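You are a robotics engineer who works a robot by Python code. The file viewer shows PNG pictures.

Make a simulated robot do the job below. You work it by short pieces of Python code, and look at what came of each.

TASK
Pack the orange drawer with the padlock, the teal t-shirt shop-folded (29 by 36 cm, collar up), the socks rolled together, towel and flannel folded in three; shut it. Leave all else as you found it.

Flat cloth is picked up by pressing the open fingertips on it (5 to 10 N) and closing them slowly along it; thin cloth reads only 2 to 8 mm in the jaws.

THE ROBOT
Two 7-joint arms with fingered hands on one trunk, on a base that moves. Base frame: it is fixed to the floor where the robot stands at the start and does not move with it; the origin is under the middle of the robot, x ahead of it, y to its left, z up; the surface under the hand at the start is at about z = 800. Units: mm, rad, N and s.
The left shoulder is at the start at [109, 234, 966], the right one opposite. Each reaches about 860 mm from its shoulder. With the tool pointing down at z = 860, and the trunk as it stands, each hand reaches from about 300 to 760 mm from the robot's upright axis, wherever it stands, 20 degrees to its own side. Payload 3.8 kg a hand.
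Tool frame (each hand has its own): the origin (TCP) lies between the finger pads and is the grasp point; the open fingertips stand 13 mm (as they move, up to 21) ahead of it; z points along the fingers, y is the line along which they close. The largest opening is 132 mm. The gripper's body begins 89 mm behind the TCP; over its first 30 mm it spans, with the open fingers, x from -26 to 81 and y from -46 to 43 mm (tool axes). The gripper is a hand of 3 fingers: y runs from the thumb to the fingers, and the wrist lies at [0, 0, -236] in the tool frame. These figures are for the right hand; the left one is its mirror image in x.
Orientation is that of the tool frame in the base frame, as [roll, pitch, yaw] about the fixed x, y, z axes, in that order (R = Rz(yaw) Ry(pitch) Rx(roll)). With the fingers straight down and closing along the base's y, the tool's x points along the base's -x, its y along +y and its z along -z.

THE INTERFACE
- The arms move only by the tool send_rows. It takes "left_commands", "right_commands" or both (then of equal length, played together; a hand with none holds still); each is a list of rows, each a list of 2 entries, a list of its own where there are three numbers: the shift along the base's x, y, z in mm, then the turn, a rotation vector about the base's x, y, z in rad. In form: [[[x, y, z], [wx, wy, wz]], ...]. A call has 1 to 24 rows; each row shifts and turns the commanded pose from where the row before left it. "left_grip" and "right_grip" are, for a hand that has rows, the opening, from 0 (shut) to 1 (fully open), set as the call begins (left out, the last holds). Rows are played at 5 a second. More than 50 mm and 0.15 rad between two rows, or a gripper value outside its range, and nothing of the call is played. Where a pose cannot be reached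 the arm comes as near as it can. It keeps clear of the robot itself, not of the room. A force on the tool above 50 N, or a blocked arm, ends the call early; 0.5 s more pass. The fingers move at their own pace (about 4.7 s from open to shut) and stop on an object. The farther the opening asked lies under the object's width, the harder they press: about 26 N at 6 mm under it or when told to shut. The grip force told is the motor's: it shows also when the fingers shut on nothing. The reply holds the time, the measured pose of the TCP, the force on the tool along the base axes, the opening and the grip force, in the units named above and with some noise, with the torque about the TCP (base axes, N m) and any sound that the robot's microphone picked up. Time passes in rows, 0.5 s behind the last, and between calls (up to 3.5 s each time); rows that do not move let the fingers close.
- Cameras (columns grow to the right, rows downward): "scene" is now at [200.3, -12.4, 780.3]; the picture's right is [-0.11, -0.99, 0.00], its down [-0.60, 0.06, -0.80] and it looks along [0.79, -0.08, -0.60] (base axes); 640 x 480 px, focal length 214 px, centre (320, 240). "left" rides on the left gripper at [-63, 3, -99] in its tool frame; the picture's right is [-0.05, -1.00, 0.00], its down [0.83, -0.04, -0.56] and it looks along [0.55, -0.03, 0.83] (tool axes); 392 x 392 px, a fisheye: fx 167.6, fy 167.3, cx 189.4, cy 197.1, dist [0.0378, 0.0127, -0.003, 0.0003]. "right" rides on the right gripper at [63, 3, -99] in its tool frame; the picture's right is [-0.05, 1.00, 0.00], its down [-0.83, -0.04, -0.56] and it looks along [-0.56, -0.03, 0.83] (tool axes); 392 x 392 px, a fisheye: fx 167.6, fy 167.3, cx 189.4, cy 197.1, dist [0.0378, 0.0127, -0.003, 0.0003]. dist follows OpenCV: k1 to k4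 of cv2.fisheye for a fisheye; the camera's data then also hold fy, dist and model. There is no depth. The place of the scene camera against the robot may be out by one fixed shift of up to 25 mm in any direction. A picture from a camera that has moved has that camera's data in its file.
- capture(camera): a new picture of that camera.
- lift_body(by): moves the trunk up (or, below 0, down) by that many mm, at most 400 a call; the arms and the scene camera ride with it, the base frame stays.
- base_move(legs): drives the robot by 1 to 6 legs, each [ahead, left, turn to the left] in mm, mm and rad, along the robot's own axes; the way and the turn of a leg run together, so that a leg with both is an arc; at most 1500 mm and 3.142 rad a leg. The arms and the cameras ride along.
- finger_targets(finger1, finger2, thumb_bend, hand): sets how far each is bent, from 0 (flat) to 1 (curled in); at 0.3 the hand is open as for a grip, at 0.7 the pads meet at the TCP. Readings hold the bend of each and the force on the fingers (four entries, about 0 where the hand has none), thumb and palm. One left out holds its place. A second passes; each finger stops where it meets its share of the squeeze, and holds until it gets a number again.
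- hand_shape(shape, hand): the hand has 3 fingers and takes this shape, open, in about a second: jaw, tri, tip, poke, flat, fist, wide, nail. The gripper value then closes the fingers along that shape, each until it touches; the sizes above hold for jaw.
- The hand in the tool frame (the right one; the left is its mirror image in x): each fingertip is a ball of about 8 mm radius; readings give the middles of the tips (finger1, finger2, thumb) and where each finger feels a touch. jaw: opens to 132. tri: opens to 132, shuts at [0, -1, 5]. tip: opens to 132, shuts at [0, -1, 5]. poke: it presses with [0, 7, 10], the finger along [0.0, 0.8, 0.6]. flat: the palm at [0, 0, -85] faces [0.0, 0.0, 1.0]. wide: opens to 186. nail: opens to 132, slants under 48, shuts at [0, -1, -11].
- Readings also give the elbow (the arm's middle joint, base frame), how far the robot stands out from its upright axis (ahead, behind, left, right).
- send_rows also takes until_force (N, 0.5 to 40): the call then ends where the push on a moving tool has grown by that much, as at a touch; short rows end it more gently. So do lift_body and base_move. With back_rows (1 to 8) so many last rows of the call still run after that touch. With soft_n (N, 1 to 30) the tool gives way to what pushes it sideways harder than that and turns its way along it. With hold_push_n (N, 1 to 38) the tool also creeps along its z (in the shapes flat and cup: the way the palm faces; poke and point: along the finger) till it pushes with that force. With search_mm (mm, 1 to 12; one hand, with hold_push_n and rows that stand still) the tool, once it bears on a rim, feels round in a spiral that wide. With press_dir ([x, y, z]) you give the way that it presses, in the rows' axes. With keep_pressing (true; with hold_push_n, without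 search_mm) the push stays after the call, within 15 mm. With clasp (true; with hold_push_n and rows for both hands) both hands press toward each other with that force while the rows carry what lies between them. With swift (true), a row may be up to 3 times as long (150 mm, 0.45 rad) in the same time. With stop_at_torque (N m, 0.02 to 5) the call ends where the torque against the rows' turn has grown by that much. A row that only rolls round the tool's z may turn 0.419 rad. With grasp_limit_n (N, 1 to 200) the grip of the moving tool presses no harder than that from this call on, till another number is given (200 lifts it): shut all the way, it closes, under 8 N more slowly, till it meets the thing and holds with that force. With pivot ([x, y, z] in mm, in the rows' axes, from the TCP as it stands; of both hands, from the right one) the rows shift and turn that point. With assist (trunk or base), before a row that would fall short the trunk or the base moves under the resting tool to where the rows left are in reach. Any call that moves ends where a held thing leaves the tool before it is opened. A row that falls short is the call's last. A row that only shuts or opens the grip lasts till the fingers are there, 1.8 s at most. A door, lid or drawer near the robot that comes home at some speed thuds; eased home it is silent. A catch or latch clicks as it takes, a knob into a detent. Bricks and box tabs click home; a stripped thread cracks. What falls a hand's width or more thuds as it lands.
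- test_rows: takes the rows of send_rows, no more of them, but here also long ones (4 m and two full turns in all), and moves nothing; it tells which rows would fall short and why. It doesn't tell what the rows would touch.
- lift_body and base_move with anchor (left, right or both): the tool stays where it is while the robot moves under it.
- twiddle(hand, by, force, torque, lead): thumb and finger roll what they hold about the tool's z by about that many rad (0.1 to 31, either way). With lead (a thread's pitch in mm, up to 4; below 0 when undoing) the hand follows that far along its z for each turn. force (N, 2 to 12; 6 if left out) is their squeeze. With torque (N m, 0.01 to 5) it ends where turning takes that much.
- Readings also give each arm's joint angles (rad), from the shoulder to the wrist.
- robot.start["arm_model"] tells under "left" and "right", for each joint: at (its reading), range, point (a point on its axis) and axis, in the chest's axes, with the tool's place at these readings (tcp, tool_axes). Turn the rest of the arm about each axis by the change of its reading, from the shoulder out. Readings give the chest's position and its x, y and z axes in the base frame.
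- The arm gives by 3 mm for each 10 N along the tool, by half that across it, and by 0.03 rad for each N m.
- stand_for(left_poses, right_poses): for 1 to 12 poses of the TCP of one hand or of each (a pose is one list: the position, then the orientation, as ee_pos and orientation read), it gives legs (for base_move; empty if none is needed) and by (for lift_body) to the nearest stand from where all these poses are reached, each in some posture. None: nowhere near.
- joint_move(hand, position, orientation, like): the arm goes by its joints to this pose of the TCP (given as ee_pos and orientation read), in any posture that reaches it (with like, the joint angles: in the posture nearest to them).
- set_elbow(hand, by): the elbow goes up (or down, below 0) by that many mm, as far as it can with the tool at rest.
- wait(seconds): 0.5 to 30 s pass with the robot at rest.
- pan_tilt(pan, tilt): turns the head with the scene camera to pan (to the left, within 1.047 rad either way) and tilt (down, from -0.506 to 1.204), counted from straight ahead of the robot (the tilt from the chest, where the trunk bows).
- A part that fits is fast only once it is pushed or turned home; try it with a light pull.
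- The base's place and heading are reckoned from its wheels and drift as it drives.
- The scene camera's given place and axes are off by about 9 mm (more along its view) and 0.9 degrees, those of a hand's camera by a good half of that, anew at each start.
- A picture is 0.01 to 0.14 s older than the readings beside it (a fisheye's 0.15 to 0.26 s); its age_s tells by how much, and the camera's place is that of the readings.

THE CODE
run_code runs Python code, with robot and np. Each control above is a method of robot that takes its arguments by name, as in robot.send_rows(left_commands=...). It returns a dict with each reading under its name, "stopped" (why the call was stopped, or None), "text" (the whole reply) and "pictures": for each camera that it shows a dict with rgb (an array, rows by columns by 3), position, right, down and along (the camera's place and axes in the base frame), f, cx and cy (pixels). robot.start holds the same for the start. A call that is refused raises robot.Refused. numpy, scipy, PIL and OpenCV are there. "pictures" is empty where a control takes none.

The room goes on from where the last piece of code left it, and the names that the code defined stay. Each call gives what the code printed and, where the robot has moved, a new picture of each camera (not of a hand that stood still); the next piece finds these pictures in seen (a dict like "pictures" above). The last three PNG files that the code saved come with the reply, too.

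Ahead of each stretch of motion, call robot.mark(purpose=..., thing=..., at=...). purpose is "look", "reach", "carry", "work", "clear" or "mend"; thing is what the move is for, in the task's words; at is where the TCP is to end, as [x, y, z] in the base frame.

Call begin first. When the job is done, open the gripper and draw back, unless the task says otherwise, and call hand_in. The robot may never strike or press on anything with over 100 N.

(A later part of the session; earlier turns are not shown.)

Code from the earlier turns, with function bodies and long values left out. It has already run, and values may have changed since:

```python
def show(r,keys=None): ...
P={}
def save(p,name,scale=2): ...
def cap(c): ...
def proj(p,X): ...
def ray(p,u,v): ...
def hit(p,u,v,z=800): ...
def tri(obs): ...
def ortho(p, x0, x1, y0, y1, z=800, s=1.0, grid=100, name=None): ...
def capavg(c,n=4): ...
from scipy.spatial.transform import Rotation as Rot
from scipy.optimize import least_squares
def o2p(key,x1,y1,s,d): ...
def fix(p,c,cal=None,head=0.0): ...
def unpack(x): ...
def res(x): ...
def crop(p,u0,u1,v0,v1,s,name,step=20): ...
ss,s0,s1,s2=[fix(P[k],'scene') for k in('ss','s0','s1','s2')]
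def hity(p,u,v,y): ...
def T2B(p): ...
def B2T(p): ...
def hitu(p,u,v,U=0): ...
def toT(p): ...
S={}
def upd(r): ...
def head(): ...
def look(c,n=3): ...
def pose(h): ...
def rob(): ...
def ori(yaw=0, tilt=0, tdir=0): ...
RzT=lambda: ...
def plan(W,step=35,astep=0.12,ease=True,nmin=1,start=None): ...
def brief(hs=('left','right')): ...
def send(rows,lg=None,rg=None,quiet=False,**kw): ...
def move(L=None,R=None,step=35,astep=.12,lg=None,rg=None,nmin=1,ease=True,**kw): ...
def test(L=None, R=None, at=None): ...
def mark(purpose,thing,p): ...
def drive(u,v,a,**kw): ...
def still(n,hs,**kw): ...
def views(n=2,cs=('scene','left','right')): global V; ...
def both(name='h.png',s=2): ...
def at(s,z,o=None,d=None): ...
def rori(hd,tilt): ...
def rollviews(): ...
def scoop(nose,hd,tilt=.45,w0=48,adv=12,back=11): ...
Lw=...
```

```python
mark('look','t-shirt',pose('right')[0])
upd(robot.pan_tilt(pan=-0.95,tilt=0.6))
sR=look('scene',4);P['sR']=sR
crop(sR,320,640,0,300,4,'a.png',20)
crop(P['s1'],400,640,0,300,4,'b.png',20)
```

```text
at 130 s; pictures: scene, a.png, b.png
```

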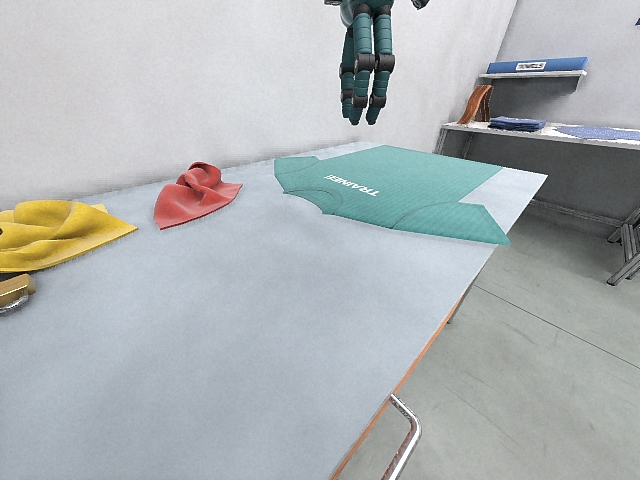

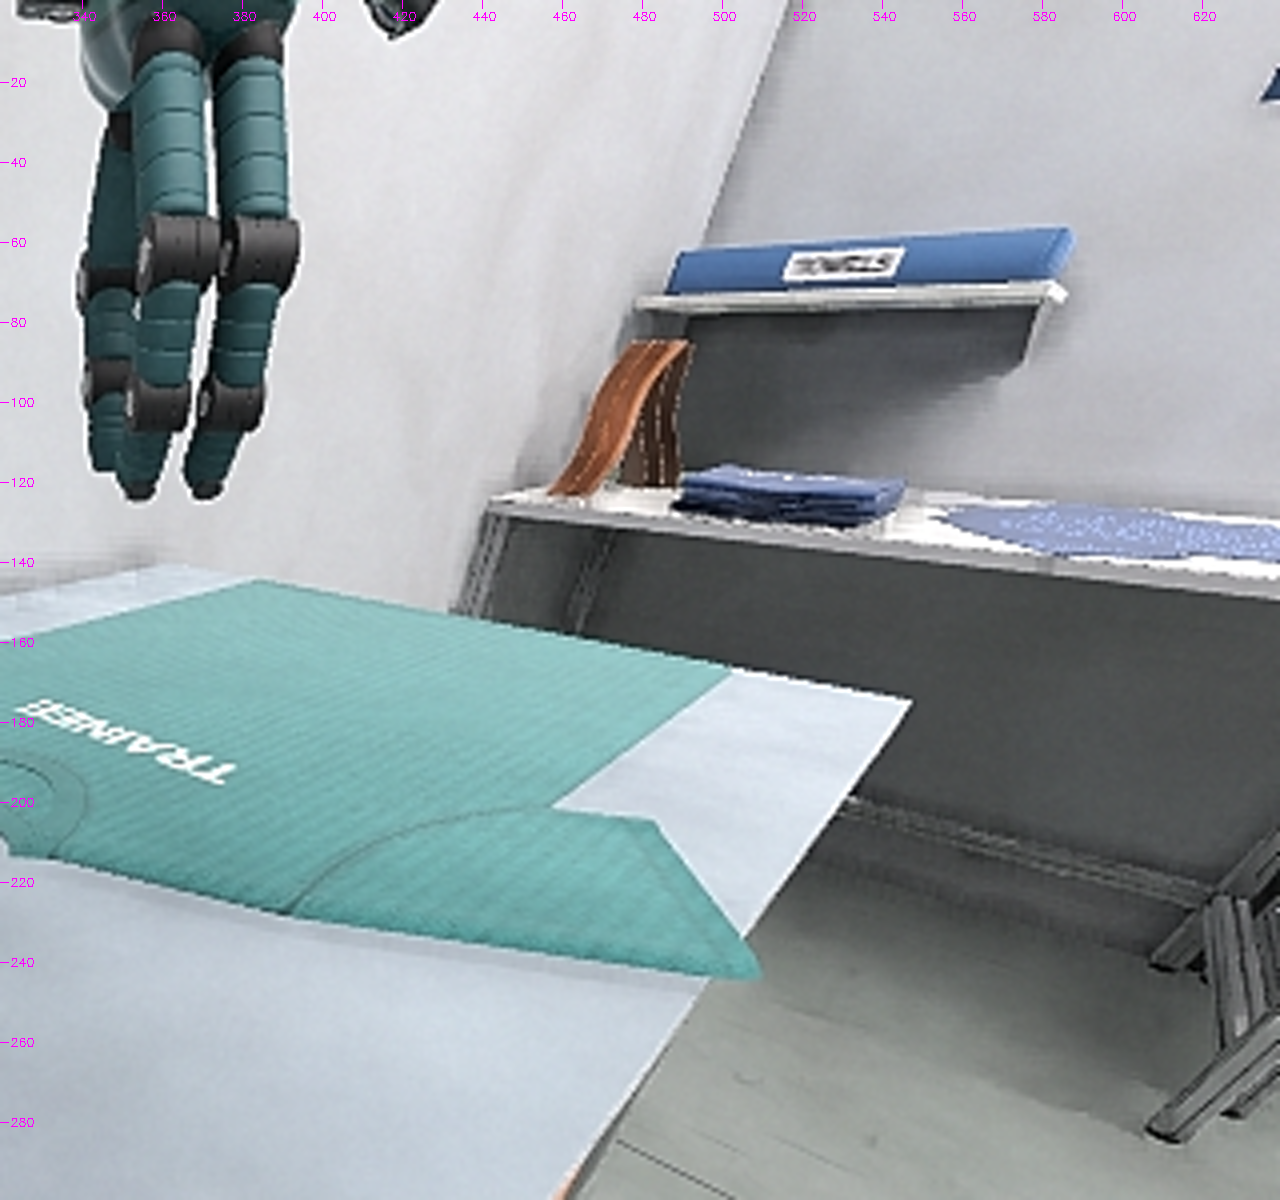

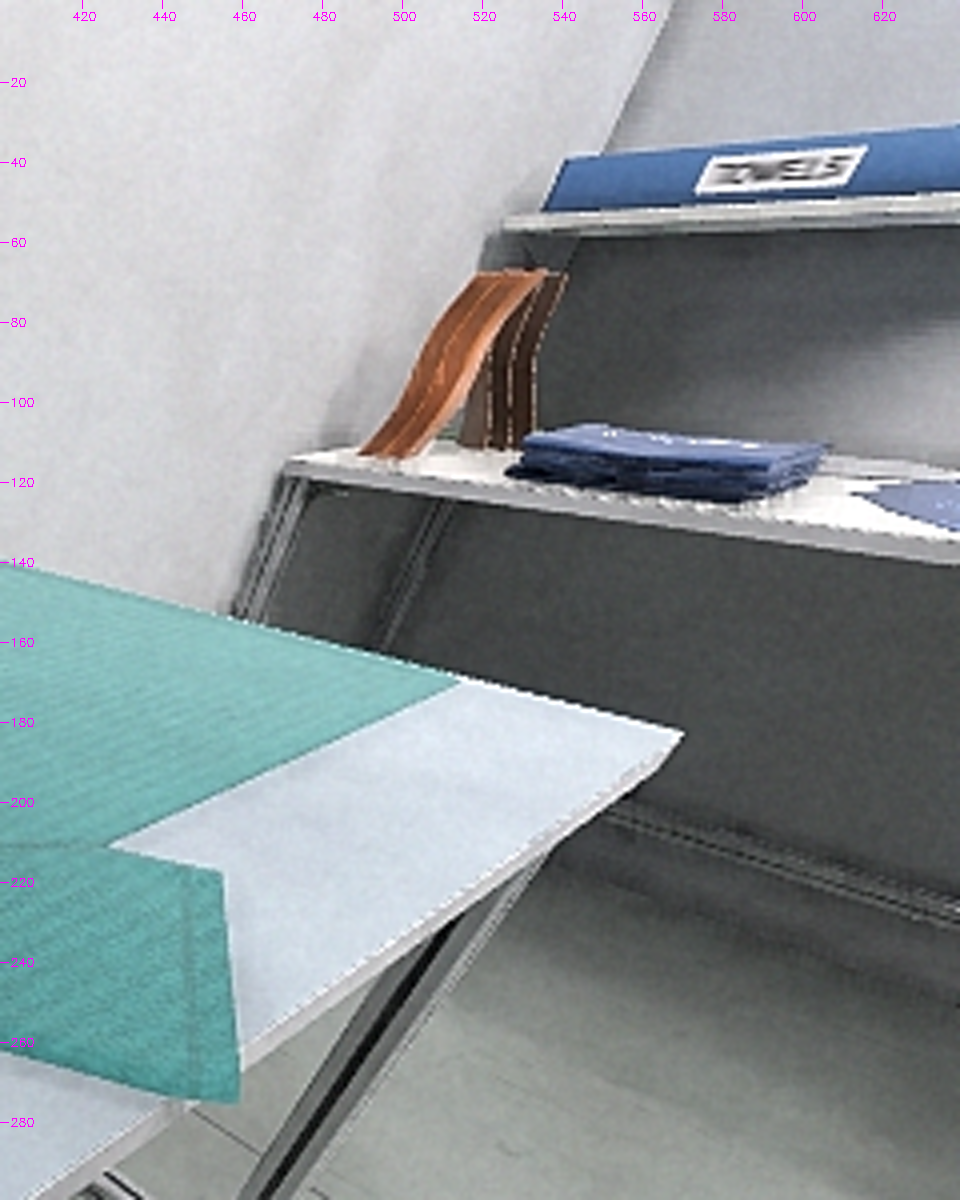

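```python
print('bench foot',hit(sR,611,284,0),hit(sR,610,241,0),'table foot',hit(toT(s1),441,338,0))
print('edge',hit(sR,547,174,798),hit(sR,502,167,801),hit(sR,384,145,801))
# arm model
AM=robot.start['arm_model']
def fk(h,q):
    m=AM[h];R=np.eye(3);t=np.zeros(3);pts=[];axs=[]
    for i in range(7):
        a=R@np.array(m['axis'][i]);p=R@np.array(m['point'][i])+t;pts.append(p);axs.append(a)
        Q=Rot.from_rotvec(a*(q[i]-m['at'][i])).as_matrix();R=Q@R;t=Q@(t-p)+p
    return R@np.array(m['tcp'])+t,R@np.array(m['tool_axes']).T,np.array(pts),np.array(axs)
def chest(dz):
    f=-dz/218.;return np.array([-17+78.6*f,0,1183+dz]),Rot.from_euler('y',.125+.481*f)
for h in('left','right'):
    p,R,pts,_=fk(h,S[h+'_joint angles']);c,Rc=chest(0);rb=rob();Q=Rot.from_euler('z',rb[2])
    print(h,Q.apply(c+Rc.apply(p))+[rb[0],rb[1],0],pose(h)[0],(Q*Rc).apply(R[:,2]),pose(h)[1].apply([0,0,1]))
def ik(h,p,R,at,dz,q0=None):
    c,Rc=chest(dz);Q=Rot.from_euler('z',at[2]);W=Q*Rc
    pc=Rc.inv().apply(Q.inv().apply(np.array(p,float)-[at[0],at[1],0])-c);Rt=(W.inv()*R)
    q0=np.array(S[h+'_joint angles'] if q0 is None else q0);lo,hi=np.array(AM[h]['range']).T;lo=lo+.03;hi=hi-.03;lo[3]=.3
    def f(q):
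        a,b,_,_=fk(h,q);return np.r_[a-pc,200*(Rot.from_matrix(b)*Rt.inv()).as_rotvec(),1.0*(q-q0)]
    s=least_squares(f,np.clip(q0,lo+1e-3,hi-1e-3),bounds=(lo,hi));pts=fk(h,s.x)[2]
    return s.x,np.linalg.norm(s.fun[:3]),np.linalg.norm(s.fun[3:6])/200,Q.apply(c+Rc.apply(pts[3]))+[at[0],at[1],0]
for dz in(-60,-100,-140):
  for yl,yr in((np.pi/2,np.pi/2),(-np.pi/2,-np.pi/2)):
    for h,v,y in(('left',-690,yl),('right',-1305,yr)):
        q,e,er,el=ik(h,[513,v,812],ori(y),[-165,-998,0],dz,q0=np.array(AM[h]['at']));print(dz,h,round(y,1),q.round(2),round(e),round(er,2),el.round())
```

```text
bench foot [ -557.796 -2377.88      0.   ] [ -553.05  -3084.797     0.   ] table foot [   33.513 -1319.06      0.   ]
edge [    3.677 -1352.722   798.   ] [  120.654 -1319.804   801.   ] [  599.008 -1312.743   801.   ]
left [ 191.189 -128.231  933.594] [ 189.306 -130.017  934.6  ] [-0.099  0.023 -0.995] [-0.097  0.024 -0.995]
right [ 224.652 -617.219  998.734] [ 220.455 -619.94  1000.1  ] [-0.003 -0.001 -1.   ] [-0.002 -0.001 -1.   ]
-60 left 1.6 [ 1.64  0.59 -1.45  0.3  -1.41  1.37  0.04] 7 0.04 [ 201. -709. 1092.]
-60 right 1.6 [ 1.6   0.66 -1.31  0.48  1.58 -1.37 -2.97] 9 0.06 [  196. -1312.  1092.]
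-60 left -1.6 [ 1.6   0.66 -1.31  0.48 -1.57  1.37 -2.97] 10 0.06 [ 195. -683. 1092.]
-60 right -1.6 [ 1.65  0.59 -1.53  0.3   1.82 -1.35  0.04] 7 0.04 [  201. -1286.  1094.]
-100 left 1.6 [ 1.74  0.68 -1.28  0.41 -1.56  1.5   0.1 ] 0 0.0 [ 215. -691. 1070.]
-100 right 1.6 [ 1.73  0.74 -1.29  0.53  1.58 -1.48 -2.97] 2 0.01 [  210. -1323.  1071.]
-100 left -1.6 [ 1.73  0.74 -1.28  0.53 -1.57  1.48 -2.97] 2 0.02 [ 210. -673. 1070.]
-100 right -1.6 [ 1.79  0.69 -1.51  0.41  1.79 -1.45  0.09] 0 0.0 [  215. -1304.  1077.]
-140 left 1.6 [ 1.85  0.86 -1.26  0.7  -1.56  1.57  0.24] 0 0.0 [ 217. -647. 1049.]
-140 right 1.6 [ 1.9   0.88 -1.43  0.71  1.72 -1.51 -2.9 ] 0 0.0 [  217. -1348.  1062.]
-140 left -1.6 [ 1.85  0.86 -1.26  0.7  -1.56  1.57 -2.9 ] 0 0.0 [ 217. -647. 1049.]
-140 right -1.6 [ 1.93  0.88 -1.51  0.71  1.78 -1.49  0.24] 0 0.0 [  218. -1347.  1067.]
at 130 s; pictures: none, as the robot has not moved
```

```python
mark('reach','t-shirt',[513,-690,830])
drive(-172,-998,0.0)
upd(robot.pan_tilt(pan=0,tilt=0.7))
Lw=[([400,-700,1010],ori(np.pi/2,.05,0))];Rw=[([340,-1320,1010],ori(-.2)),([400,-1300,1010],ori(-np.pi/2,.05,0))]
test(L=[([300,-760,980],ori(1.4))]+Lw,R=Rw)
```

```text
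L p [ 222.9 -888.3  934.7] z [-0.1   0.03 -1.  ] y [-0.94  0.34  0.1 ] w 65.5 gf 0.0 F [0.0, -0.2, 0.4] ff [0.0, 0.1, 0.0, 0.0, 0.2, 0.1] q [ 2.01  0.87 -1.98  1.86 -1.17  1.06  0.81]
R p [  228.6 -1379.1  1000.3] z [ 0. -0. -1.] y [-0.81  0.58 -0.  ] w 59.3 gf 0.1 F [-0.3, 0.5, 0.2] ff [0.0, 0.0, 0.0, 0.0, 0.0, 0.0] q [ 1.19  1.51 -0.94  1.9   1.69 -1.59 -1.84]
t 136.4 rob [ -179.642 -1016.555    -0.006] stopped None []
every row is in reach
at 138 s; pictures: scene, right, left
```

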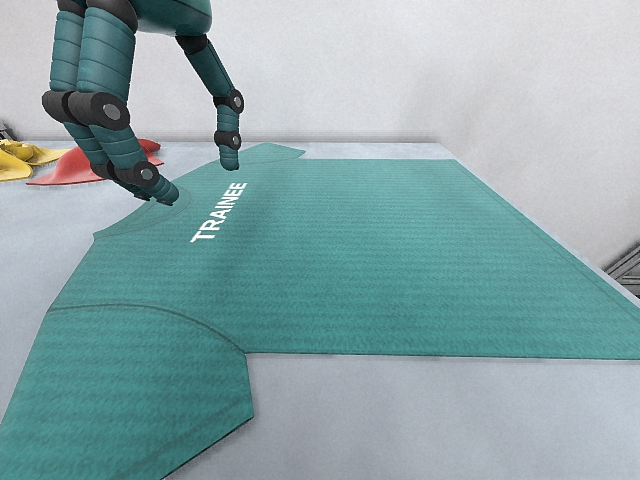

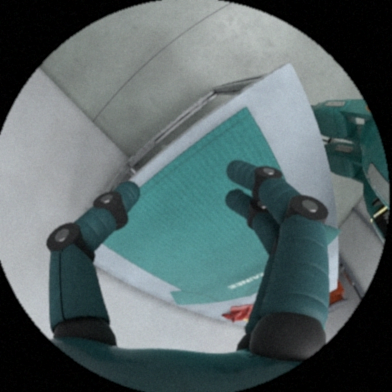

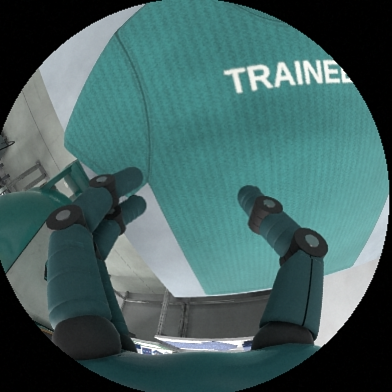

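```python
views();P['s4'],P['l4'],P['r4']=V['scene'],V['left'],V['right']
move(L=[([310,-790,980],ori(1.42)),([410,-700,1010],ori(np.pi/2,.05,0))],R=[([320,-1340,1008],ori(-.28)),([410,-1300,1010],ori(-np.pi/2,.05,0))],lg=.32,rg=.32,astep=.135)
views();P['s5'],P['l5'],P['r5']=V['scene'],V['left'],V['right']
ortho(V['scene'],-50,800,-1420,-550,z=801,s=1.25,grid=50,name='a.png')
ortho(V['left'],-50,800,-1420,-550,z=801,s=1.25,grid=50,name='b.png')
ortho(V['right'],-50,800,-1420,-550,z=801,s=1.25,grid=50,name='c.png');
```

```text
L p [ 409.2 -699.9 1010.2] z [ 0.05 -0.   -1.  ] y [-1.    0.   -0.05] w 41.6 gf 0.0 F [0.0, -0.1, 0.2] ff [0.1, 0.0, 0.1, 0.1, 0.0, 0.1] q [ 1.91  1.   -1.95  1.1  -1.04  1.29  0.34]
R p [  410.7 -1299.6  1010.3] z [ 0.05  0.   -1.  ] y [1.   0.   0.05] w 42.6 gf 0.0 F [-0.6, -0.1, -0.4] ff [0.1, 0.1, 0.1, 0.1, 0.1, 0.0] q [ 1.49  0.91 -1.03  1.1   1.48 -1.68  0.48]
t 142.5 rob [ -179.713 -1016.767    -0.006] stopped None ["left joints allow a turn about the tool's z of: [3.316, -2.793]", "right joints allow a turn about the tool's z of: [2.443, -3.491]"]
at 143 s; pictures: scene, right, left, a.png, b.png, c.png
```

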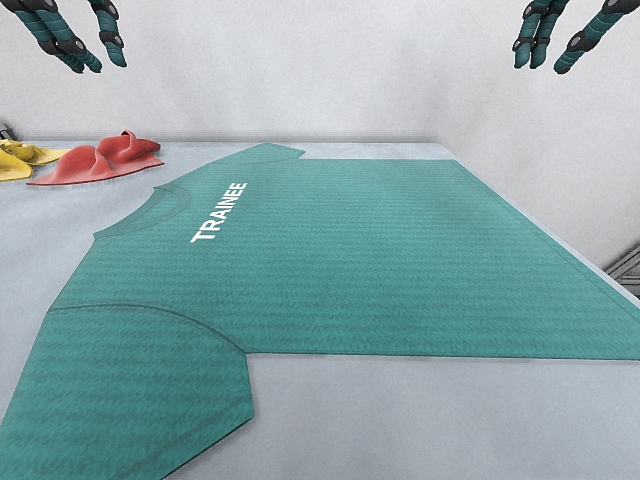

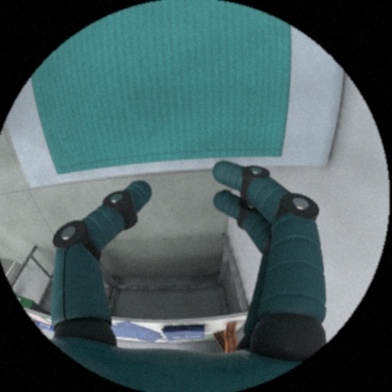

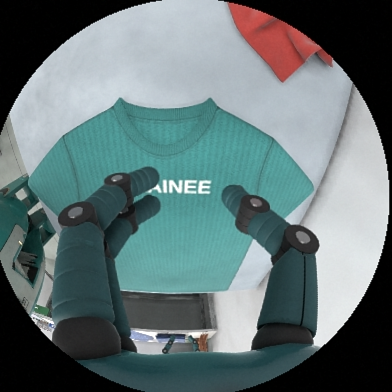

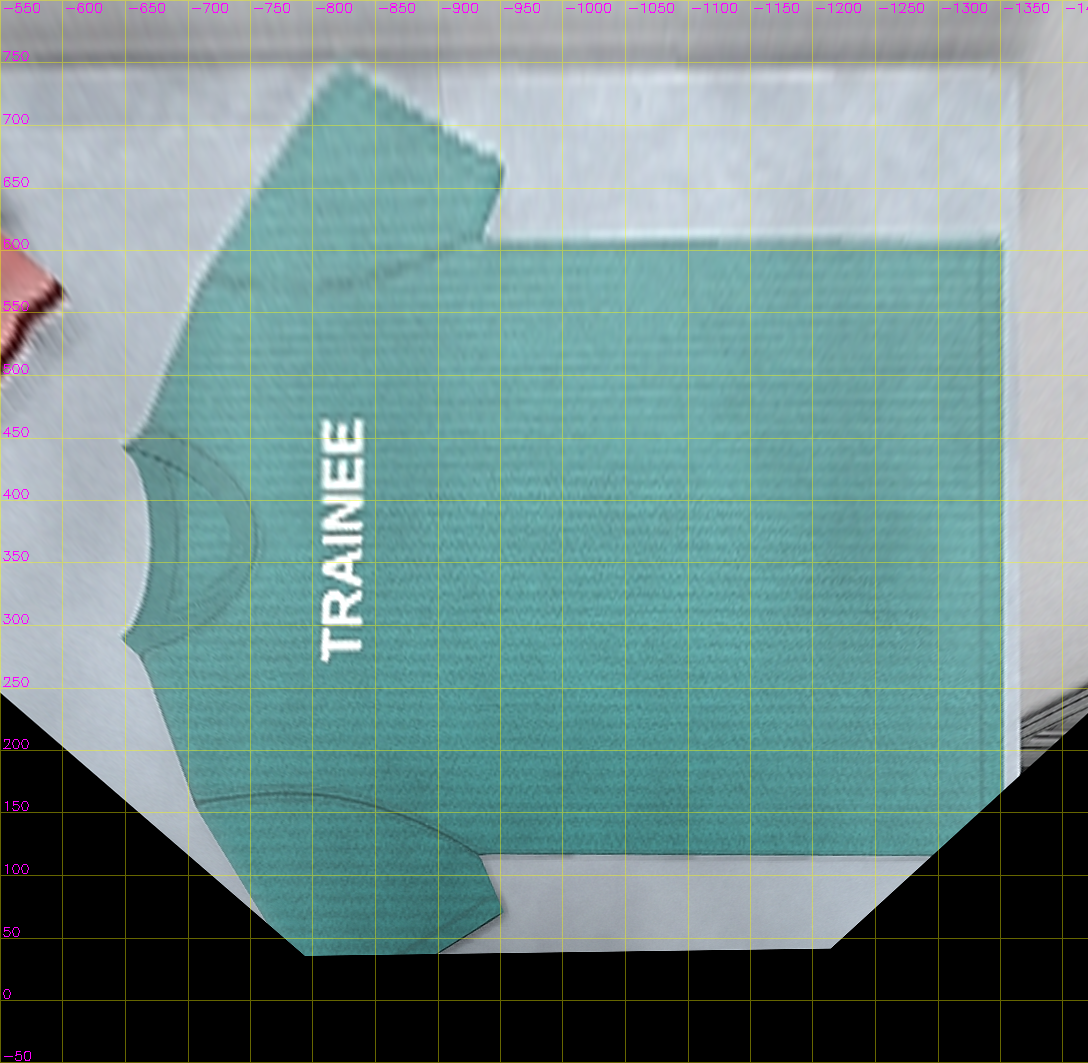

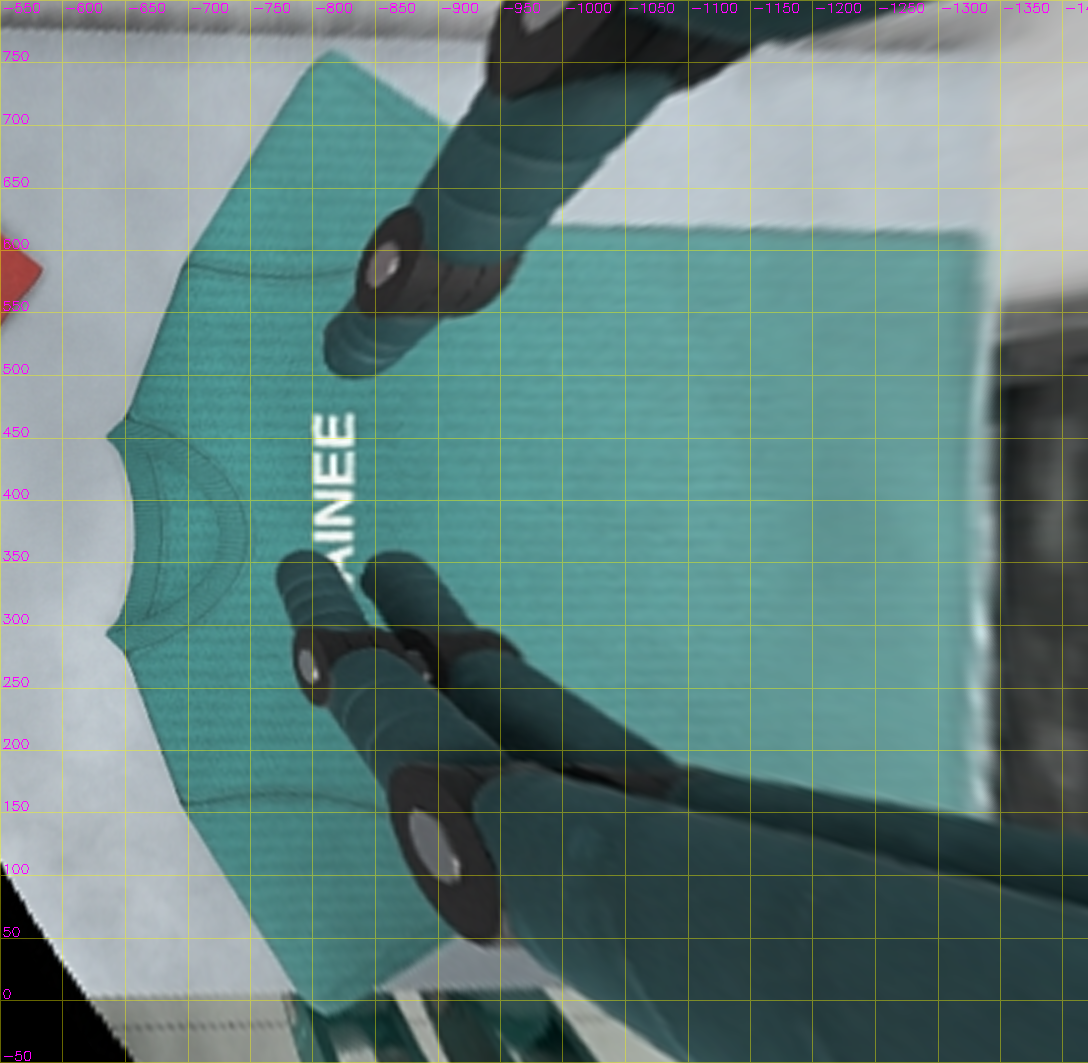

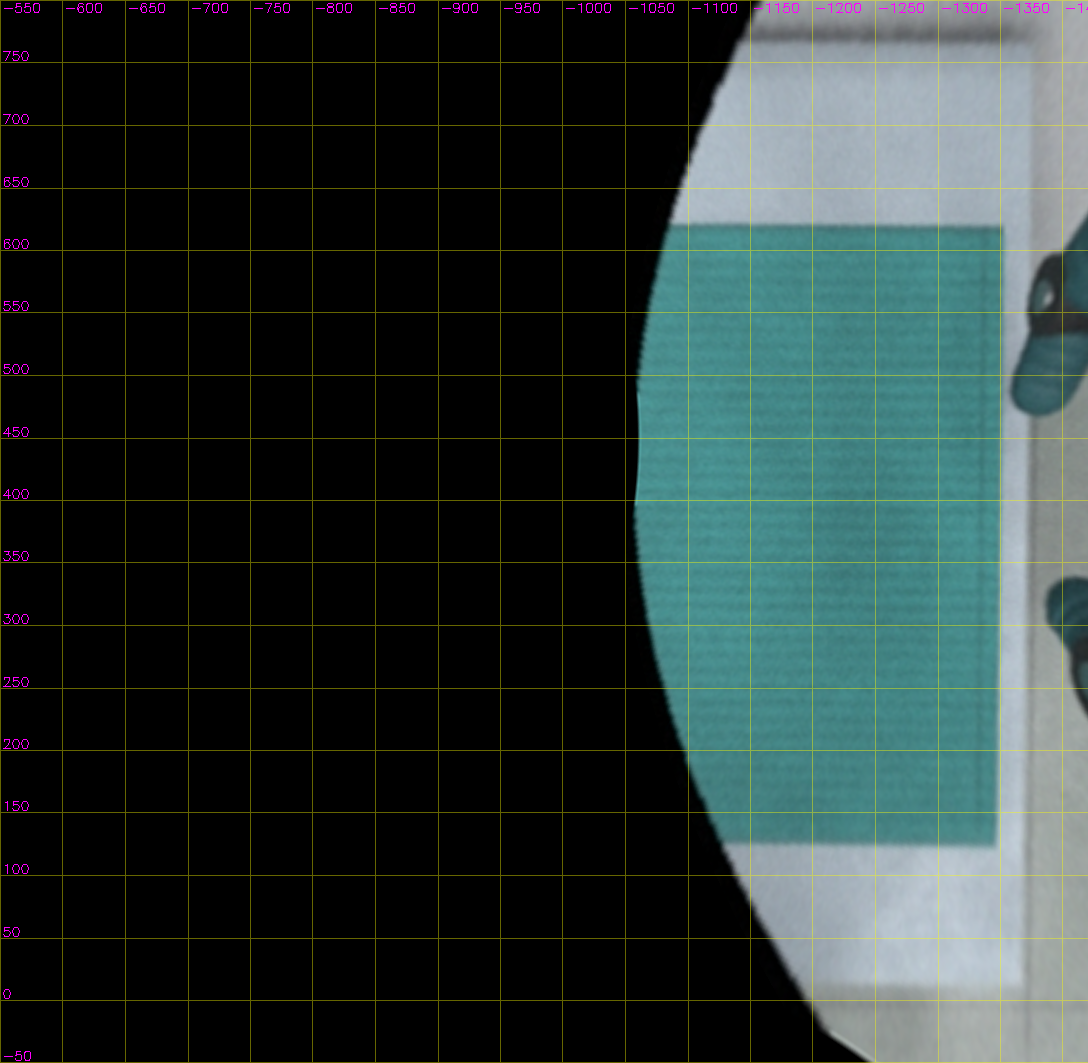

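```python
def sh(u,z,t,vl=-698,vr=-1322): return ([u,vl,z],ori(np.pi/2,t,0)),([u,vr,z],ori(-np.pi/2,t,0))
rb=rob()
def simpath(steps,q=None):
    q=q or {h:np.array(S[h+'_joint angles']) for h in('left','right')}
    for (Lp,Rp),a,dz in steps:
        out=[]
        for h,w in(('left',Lp),('right',Rp)):
            if w is None: continue
            q[h],e,er,el=ik(h,w[0],w[1],a,dz,q[h]);out.append(f"{h[0]} {q[h].round(2)} e{e:.0f}/{er:.2f} el{el.round()}")
        print(np.round((Lp or Rp)[0]),dz,' | '.join(out))
a0=rb;a1=rb+[-120,0,0]
simpath([(sh(514,812,0),a0,-150),(sh(514,812,0),a0,-170),(sh(514,900,.4),a0,-160),(sh(514,1060,.4),a0,0),(sh(560,1200,.9),a0,0),(sh(640,1345,1.4),a0,0),(sh(500,1230,1.15),a0,0),(sh(350,1090,.9),a0,0),(sh(230,1090,.9),a1,0),(sh(120,950,.8),a1,0),(sh(50,840,.7),a1,0)])
```

```text
[ 514 -698  812] -150 l [ 2.06  0.81 -1.88  0.52 -1.03  1.44  0.09] e0/0.00 el[ 216. -696. 1072.] | r [ 1.88  0.75 -1.06  0.5   1.39 -1.64  0.14] e0/0.00 el[  216. -1335.  1034.]
[ 514 -698  812] -170 l [ 2.15  0.89 -1.89  0.63 -1.05  1.45  0.14] e0/0.00 el[ 216. -681. 1070.] | r [ 1.92  0.82 -1.05  0.62  1.39 -1.68  0.2 ] e0/0.00 el[  218. -1352.  1020.]
[ 514 -698  900] -160 l [ 2.33  1.25 -1.88  1.31 -1.34  1.08  0.52] e0/0.00 el[ 144. -591. 1146.] | r [ 1.79  1.14 -0.92  1.3   1.31 -1.49  0.54] e0/0.00 el[  163. -1449.  1041.]
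[ 514 -698 1060] 0 l [ 1.89  0.93 -1.85  0.88 -1.17  1.08  0.29] e0/0.00 el[ 128. -647. 1293.] | r [ 1.57  0.85 -1.03  0.87  1.33 -1.4   0.34] e0/0.00 el[  137. -1391.  1220.]
[ 560 -698 1200] 0 l [ 2.05  1.1  -1.86  1.14 -1.5   0.73  0.58] e0/0.00 el[  88. -614. 1340.] | r [ 1.6   0.99 -0.94  1.13  1.11 -1.12  0.51] e0/0.00 el[  114. -1427.  1245.]
[ 640 -698 1345] 0 l [ 2.05  0.94 -1.84  0.79 -1.71  0.35  0.68] e0/0.00 el[ 114. -658. 1338.] | r [ 1.74  0.84 -0.93  0.78  0.91 -0.65  0.46] e0/0.00 el[  136. -1375.  1271.]
[ 500 -698 1230] 0 l [ 2.08  1.38 -1.82  1.66 -2.14  0.67  1.16] e0/0.00 el[  25. -550. 1342.] | r [ 1.48  1.26 -0.93  1.65  0.89 -1.01  0.89] e0/0.00 el[   56. -1495.  1242.]
[ 350 -698 1090] 0 l [ 2.    1.65 -1.9   2.21 -2.26  0.84  1.35] e0/0.00 el[ -44. -498. 1315.] | r [ 1.25  1.56 -0.98  2.21  0.92 -1.08  1.19] e0/0.00 el[  -30. -1549.  1241.]
[ 230 -698 1090] 0 l [ 2.    1.65 -1.9   2.21 -2.26  0.84  1.35] e0/0.00 el[-164. -498. 1315.] | r [ 1.25  1.56 -0.98  2.21  0.92 -1.08  1.19] e0/0.00 el[ -150. -1549.  1241.]
[ 120 -698  950] 0 l [ 1.87  1.67 -2.25  2.48 -2.83  0.88  1.79] e2/0.01 el[-170. -488. 1291.] | r [ 0.41  1.44 -0.5   2.48  0.56 -1.19  1.25] e0/0.00 el[ -214. -1571.  1135.]
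[  50 -698  840] 0 l [-0.09  1.19 -0.35  2.46 -2.83  1.13  1.06] e0/0.00 el[-302. -477. 1051.] | r [ 0.14  1.34 -0.64  2.48  0.24 -1.13  1.29] e0/0.00 el[ -259. -1568.  1087.]
at 143 s; pictures: none, as the robot has not moved
```

```python
upd(robot.lift_body(by=-165));brief();print(S['chest position'],S['chest axes'],S['trunk travel left (down, up)'])
l_,r_=sh(514,832,0)
test(L=[l_,sh(514,810,0)[0]],R=[r_,sh(514,810,0)[1]])
```

```text
L p [ 409.5 -700.1  846.2] z [ 0.05 -0.   -1.  ] y [-1.    0.   -0.05] w 41.6 gf 0.1 F [0.1, 0.0, 0.4] ff [0.1, 0.1, 0.1, 0.0, 0.0, 0.0] q [ 1.96  1.37 -1.25  1.54 -1.46  1.58  0.64]
R p [  409.9 -1299.8   846.8] z [ 0.05 -0.   -1.  ] y [ 1.   -0.    0.05] w 42.6 gf 0.1 F [0.1, -0.1, 0.0] ff [0.1, 0.0, 0.0, 0.0, 0.1, 0.0] q [ 1.57  1.06 -0.51  1.53  1.28 -1.98  0.66]
t 145.1 rob [ -179.713 -1016.767    -0.006] stopped None []
[72.0, -538.1, 1016.1] [[0.8429, -0.1247, -0.5234], [0.1463, 0.9892, 0.0], [0.5177, -0.0766, 0.8521]] [-316.0, 165.0]
every row is in reach
at 145 s; pictures: scene, right, left
```

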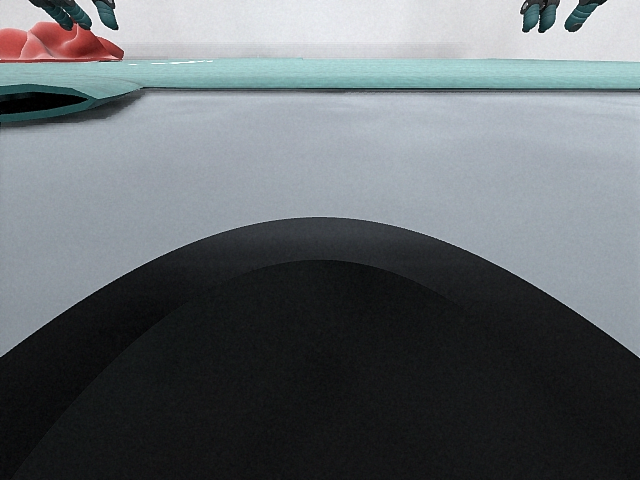

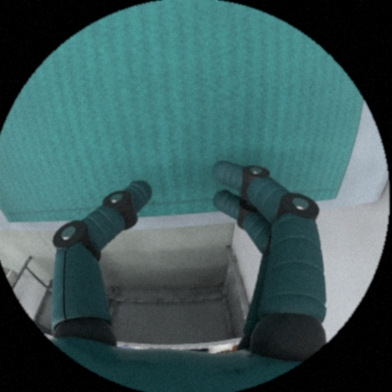

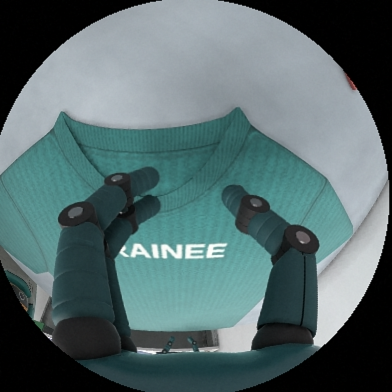

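```python
print(look('scene',1)['position'])
move(L=[l_],R=[r_],step=25)
views(cs=('left','right'))
ortho(V['left'],300,700,-850,-580,z=804,s=2.5,grid=25,name='a.png')
ortho(V['right'],300,700,-1420,-1150,z=804,s=2.5,grid=25,name='b.png');
```

```text
[   14.967 -1003.864   809.936]
L p [ 514.7 -698.2  831.6] z [ 0.  0. -1.] y [-1.  0. -0.] w 41.6 gf 0.0 F [0.0, -0.2, 0.1] ff [0.0, 0.0, 0.1, 0.0, 0.0, 0.1] q [ 2.05  0.95 -1.3   0.74 -1.52  1.63  0.25]
R p [  514.3 -1322.4   831. ] z [-0.  0. -1.] y [ 1.  0. -0.] w 42.6 gf 0.0 F [-0.3, -0.2, -0.2] ff [0.0, 0.1, 0.1, 0.0, 0.0, 0.0] q [ 1.92  0.86 -0.86  0.7   1.25 -1.78  0.22]
t 146.8 rob [ -179.713 -1016.767    -0.006] stopped None ["left joints allow a turn about the tool's z of: [3.142, -2.618]", "right joints allow a turn about the tool's z of: [2.793, -3.142]"]
at 147 s; pictures: scene, right, left, a.png, b.png
```

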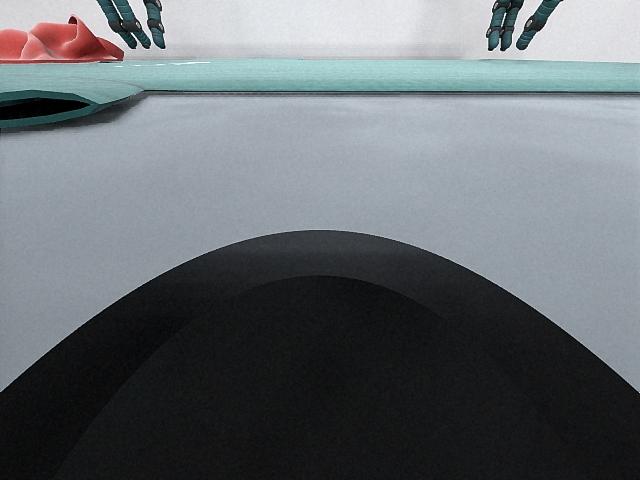

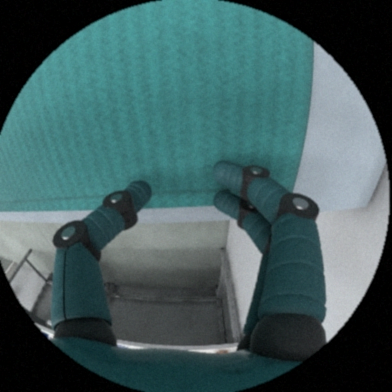

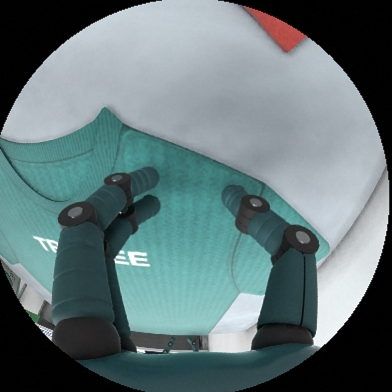

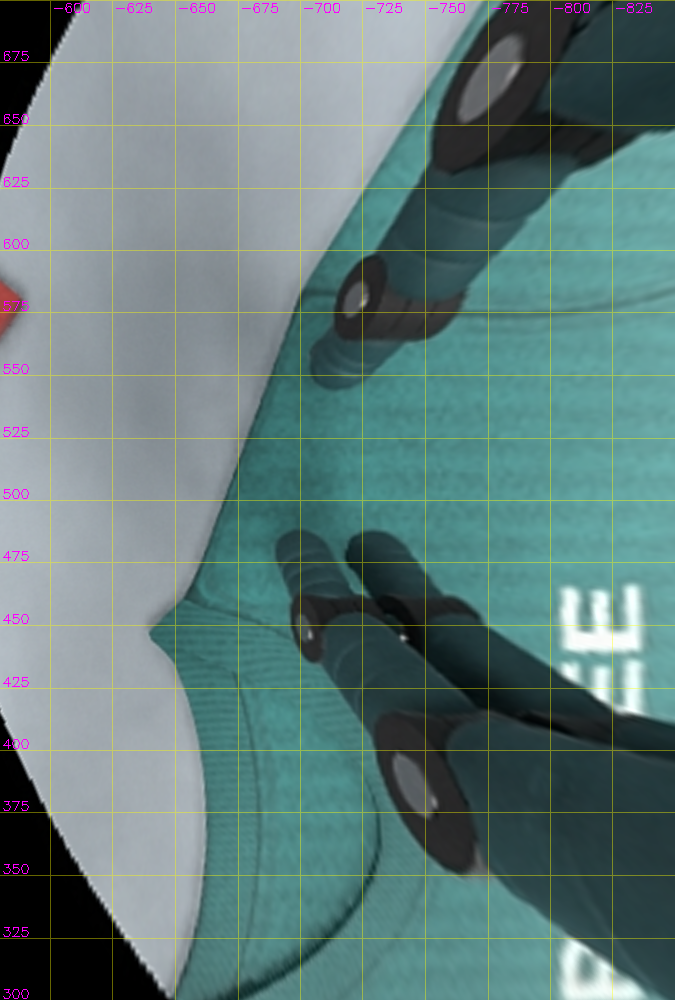

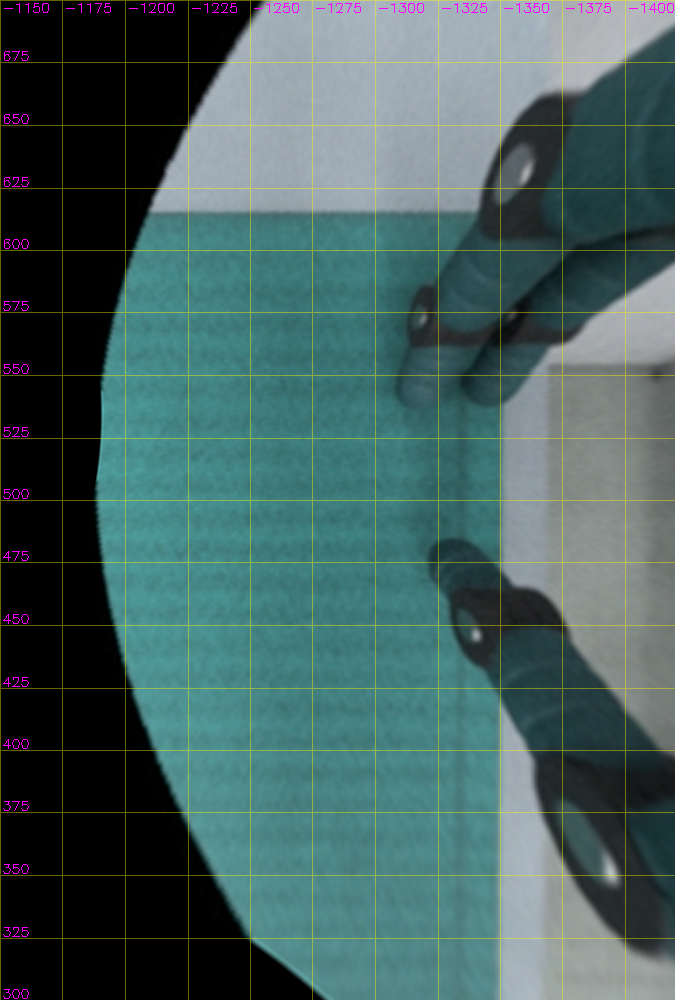

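```python
l_,r_=sh(511,819,0,-705,-1322)
move(L=[l_],R=[r_],step=8,lg=.39,rg=.39,quiet=True)
still(7,['left','right'],hold_push_n=8)
still(11,['left','right'],hold_push_n=8,lg=0,rg=0)
print(S['left_fingertips'],S['right_fingertips'])
views(cs=('left','right'));both()
```

```text
L p [ 510.3 -704.7  811.9] z [ 0. -0. -1.] y [-1.   -0.01 -0.  ] w 51.7 gf 0.1 F [0.6, 0.2, 6.9] ff [0.0, 0.1, 0.0, 0.0, 0.0, 0.0] q [ 2.01  0.96 -1.3   0.79 -1.52  1.6   0.29]
R p [  510.6 -1322.    814.7] z [ 0.01 -0.01 -1.  ] y [1.   0.   0.01] w 51.2 gf 0.0 F [-1.4, -0.5, 8.1] ff [0.0, 0.0, 0.0, 0.1, 0.0, 0.1] q [ 1.87  0.88 -0.85  0.78  1.24 -1.76  0.26]
t 149.2 rob [ -179.614 -1016.753    -0.006] stopped None ["left joints allow a turn about the tool's z of: [3.142, -2.618]", "right joints allow a turn about the tool's z of: [2.793, -3.142]"]
L p [ 510.7 -705.4  810.3] z [ 0.01 -0.   -1.  ] y [-1.   -0.   -0.01] w 7.3 gf 26.0 F [0.4, -0.8, 8.2] ff [0.0, 0.0, 0.0, 0.0, 0.0, 0.0] q [ 2.    0.97 -1.3   0.8  -1.52  1.59  0.3 ]
R p [  510.4 -1321.2   814.6] z [ 0.01 -0.01 -1.  ] y [1.   0.   0.01] w 0.0 gf 25.9 F [0.3, 1.0, 7.9] ff [0.1, 0.0, 0.0, 0.0, 0.0, 0.1] q [ 1.87  0.87 -0.85  0.77  1.24 -1.76  0.26]
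t 154.8 rob [ -179.614 -1016.753    -0.006] stopped None ["left joints allow a turn about the tool's z of: [3.142, -2.618]", "right joints allow a turn about the tool's z of: [2.793, -3.142]"]
[[-11.5, -0.8, 3.0], [12.4, -1.6, 3.3], [-0.3, -18.5, 1.9]] [[12.3, 5.8, 3.7], [-12.2, 4.1, 5.7], [-0.5, -9.2, 4.3]]
at 155 s; pictures: scene, right, left, h.png
```

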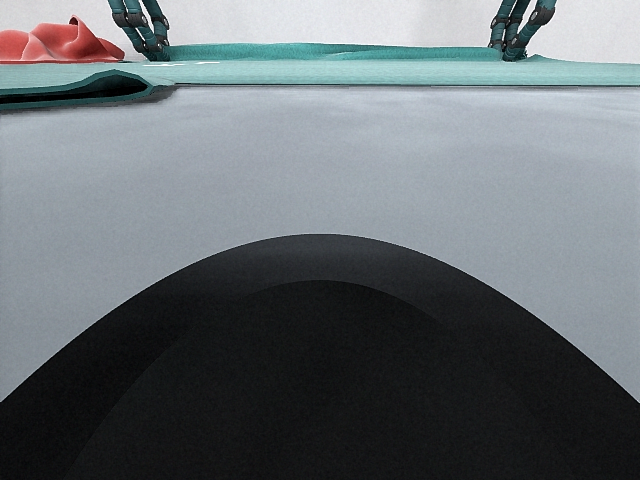

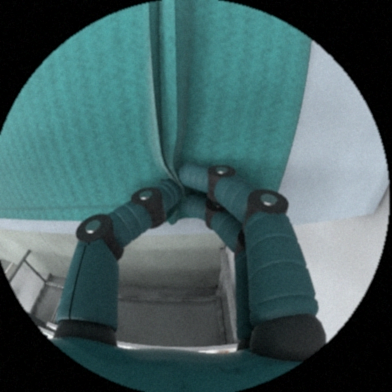

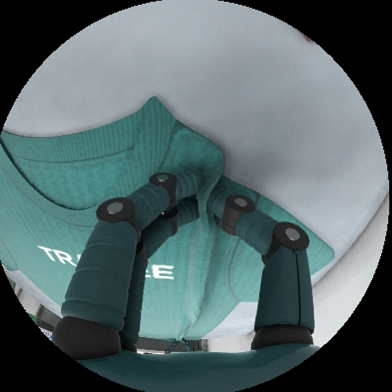

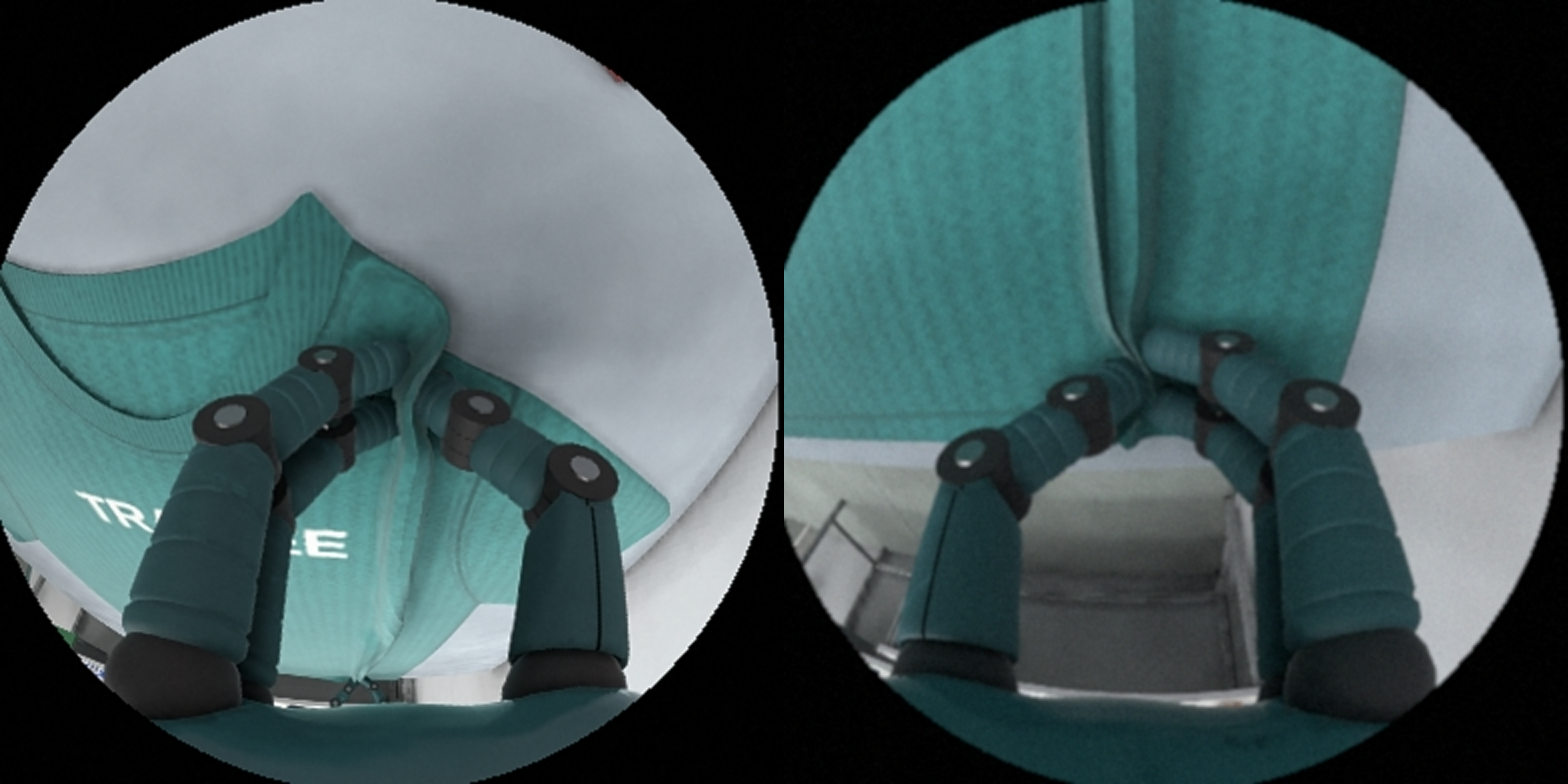

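```python
mark('work','t-shirt',[640,-705,1345])
l_,r_=sh(511,880,.25,-703,-1324)
move(L=[l_],R=[r_],step=12)
views();both()
crop(V['scene'],0,640,0,130,2,'a.png',40)
```

```text
L p [ 511.3 -702.5  875.7] z [ 0.24 -0.   -0.97] y [-0.97  0.   -0.24] w 6.5 gf 25.9 F [0.0, -1.2, -0.1] ff [0.0, 0.0, 0.0, 0.1, 0.1, 0.0] q [ 2.04  1.19 -1.24  1.2  -1.59  1.48  0.48]
R p [  511.  -1324.1   874.2] z [ 0.24  0.   -0.97] y [0.97 0.   0.24] w 0.0 gf 26.0 F [-0.2, 1.0, -0.9] ff [0.0, 0.0, 0.1, 0.1, 0.0, 0.0] q [ 1.8   1.06 -0.74  1.18  1.24 -1.7   0.44]
t 156.9 rob [ -179.614 -1016.753    -0.006] stopped None ["left joints allow a turn about the tool's z of: [3.491, -2.443]", "right joints allow a turn about the tool's z of: [2.618, -3.491]"]
at 160 s; pictures: scene, right, left, h.png, a.png
```

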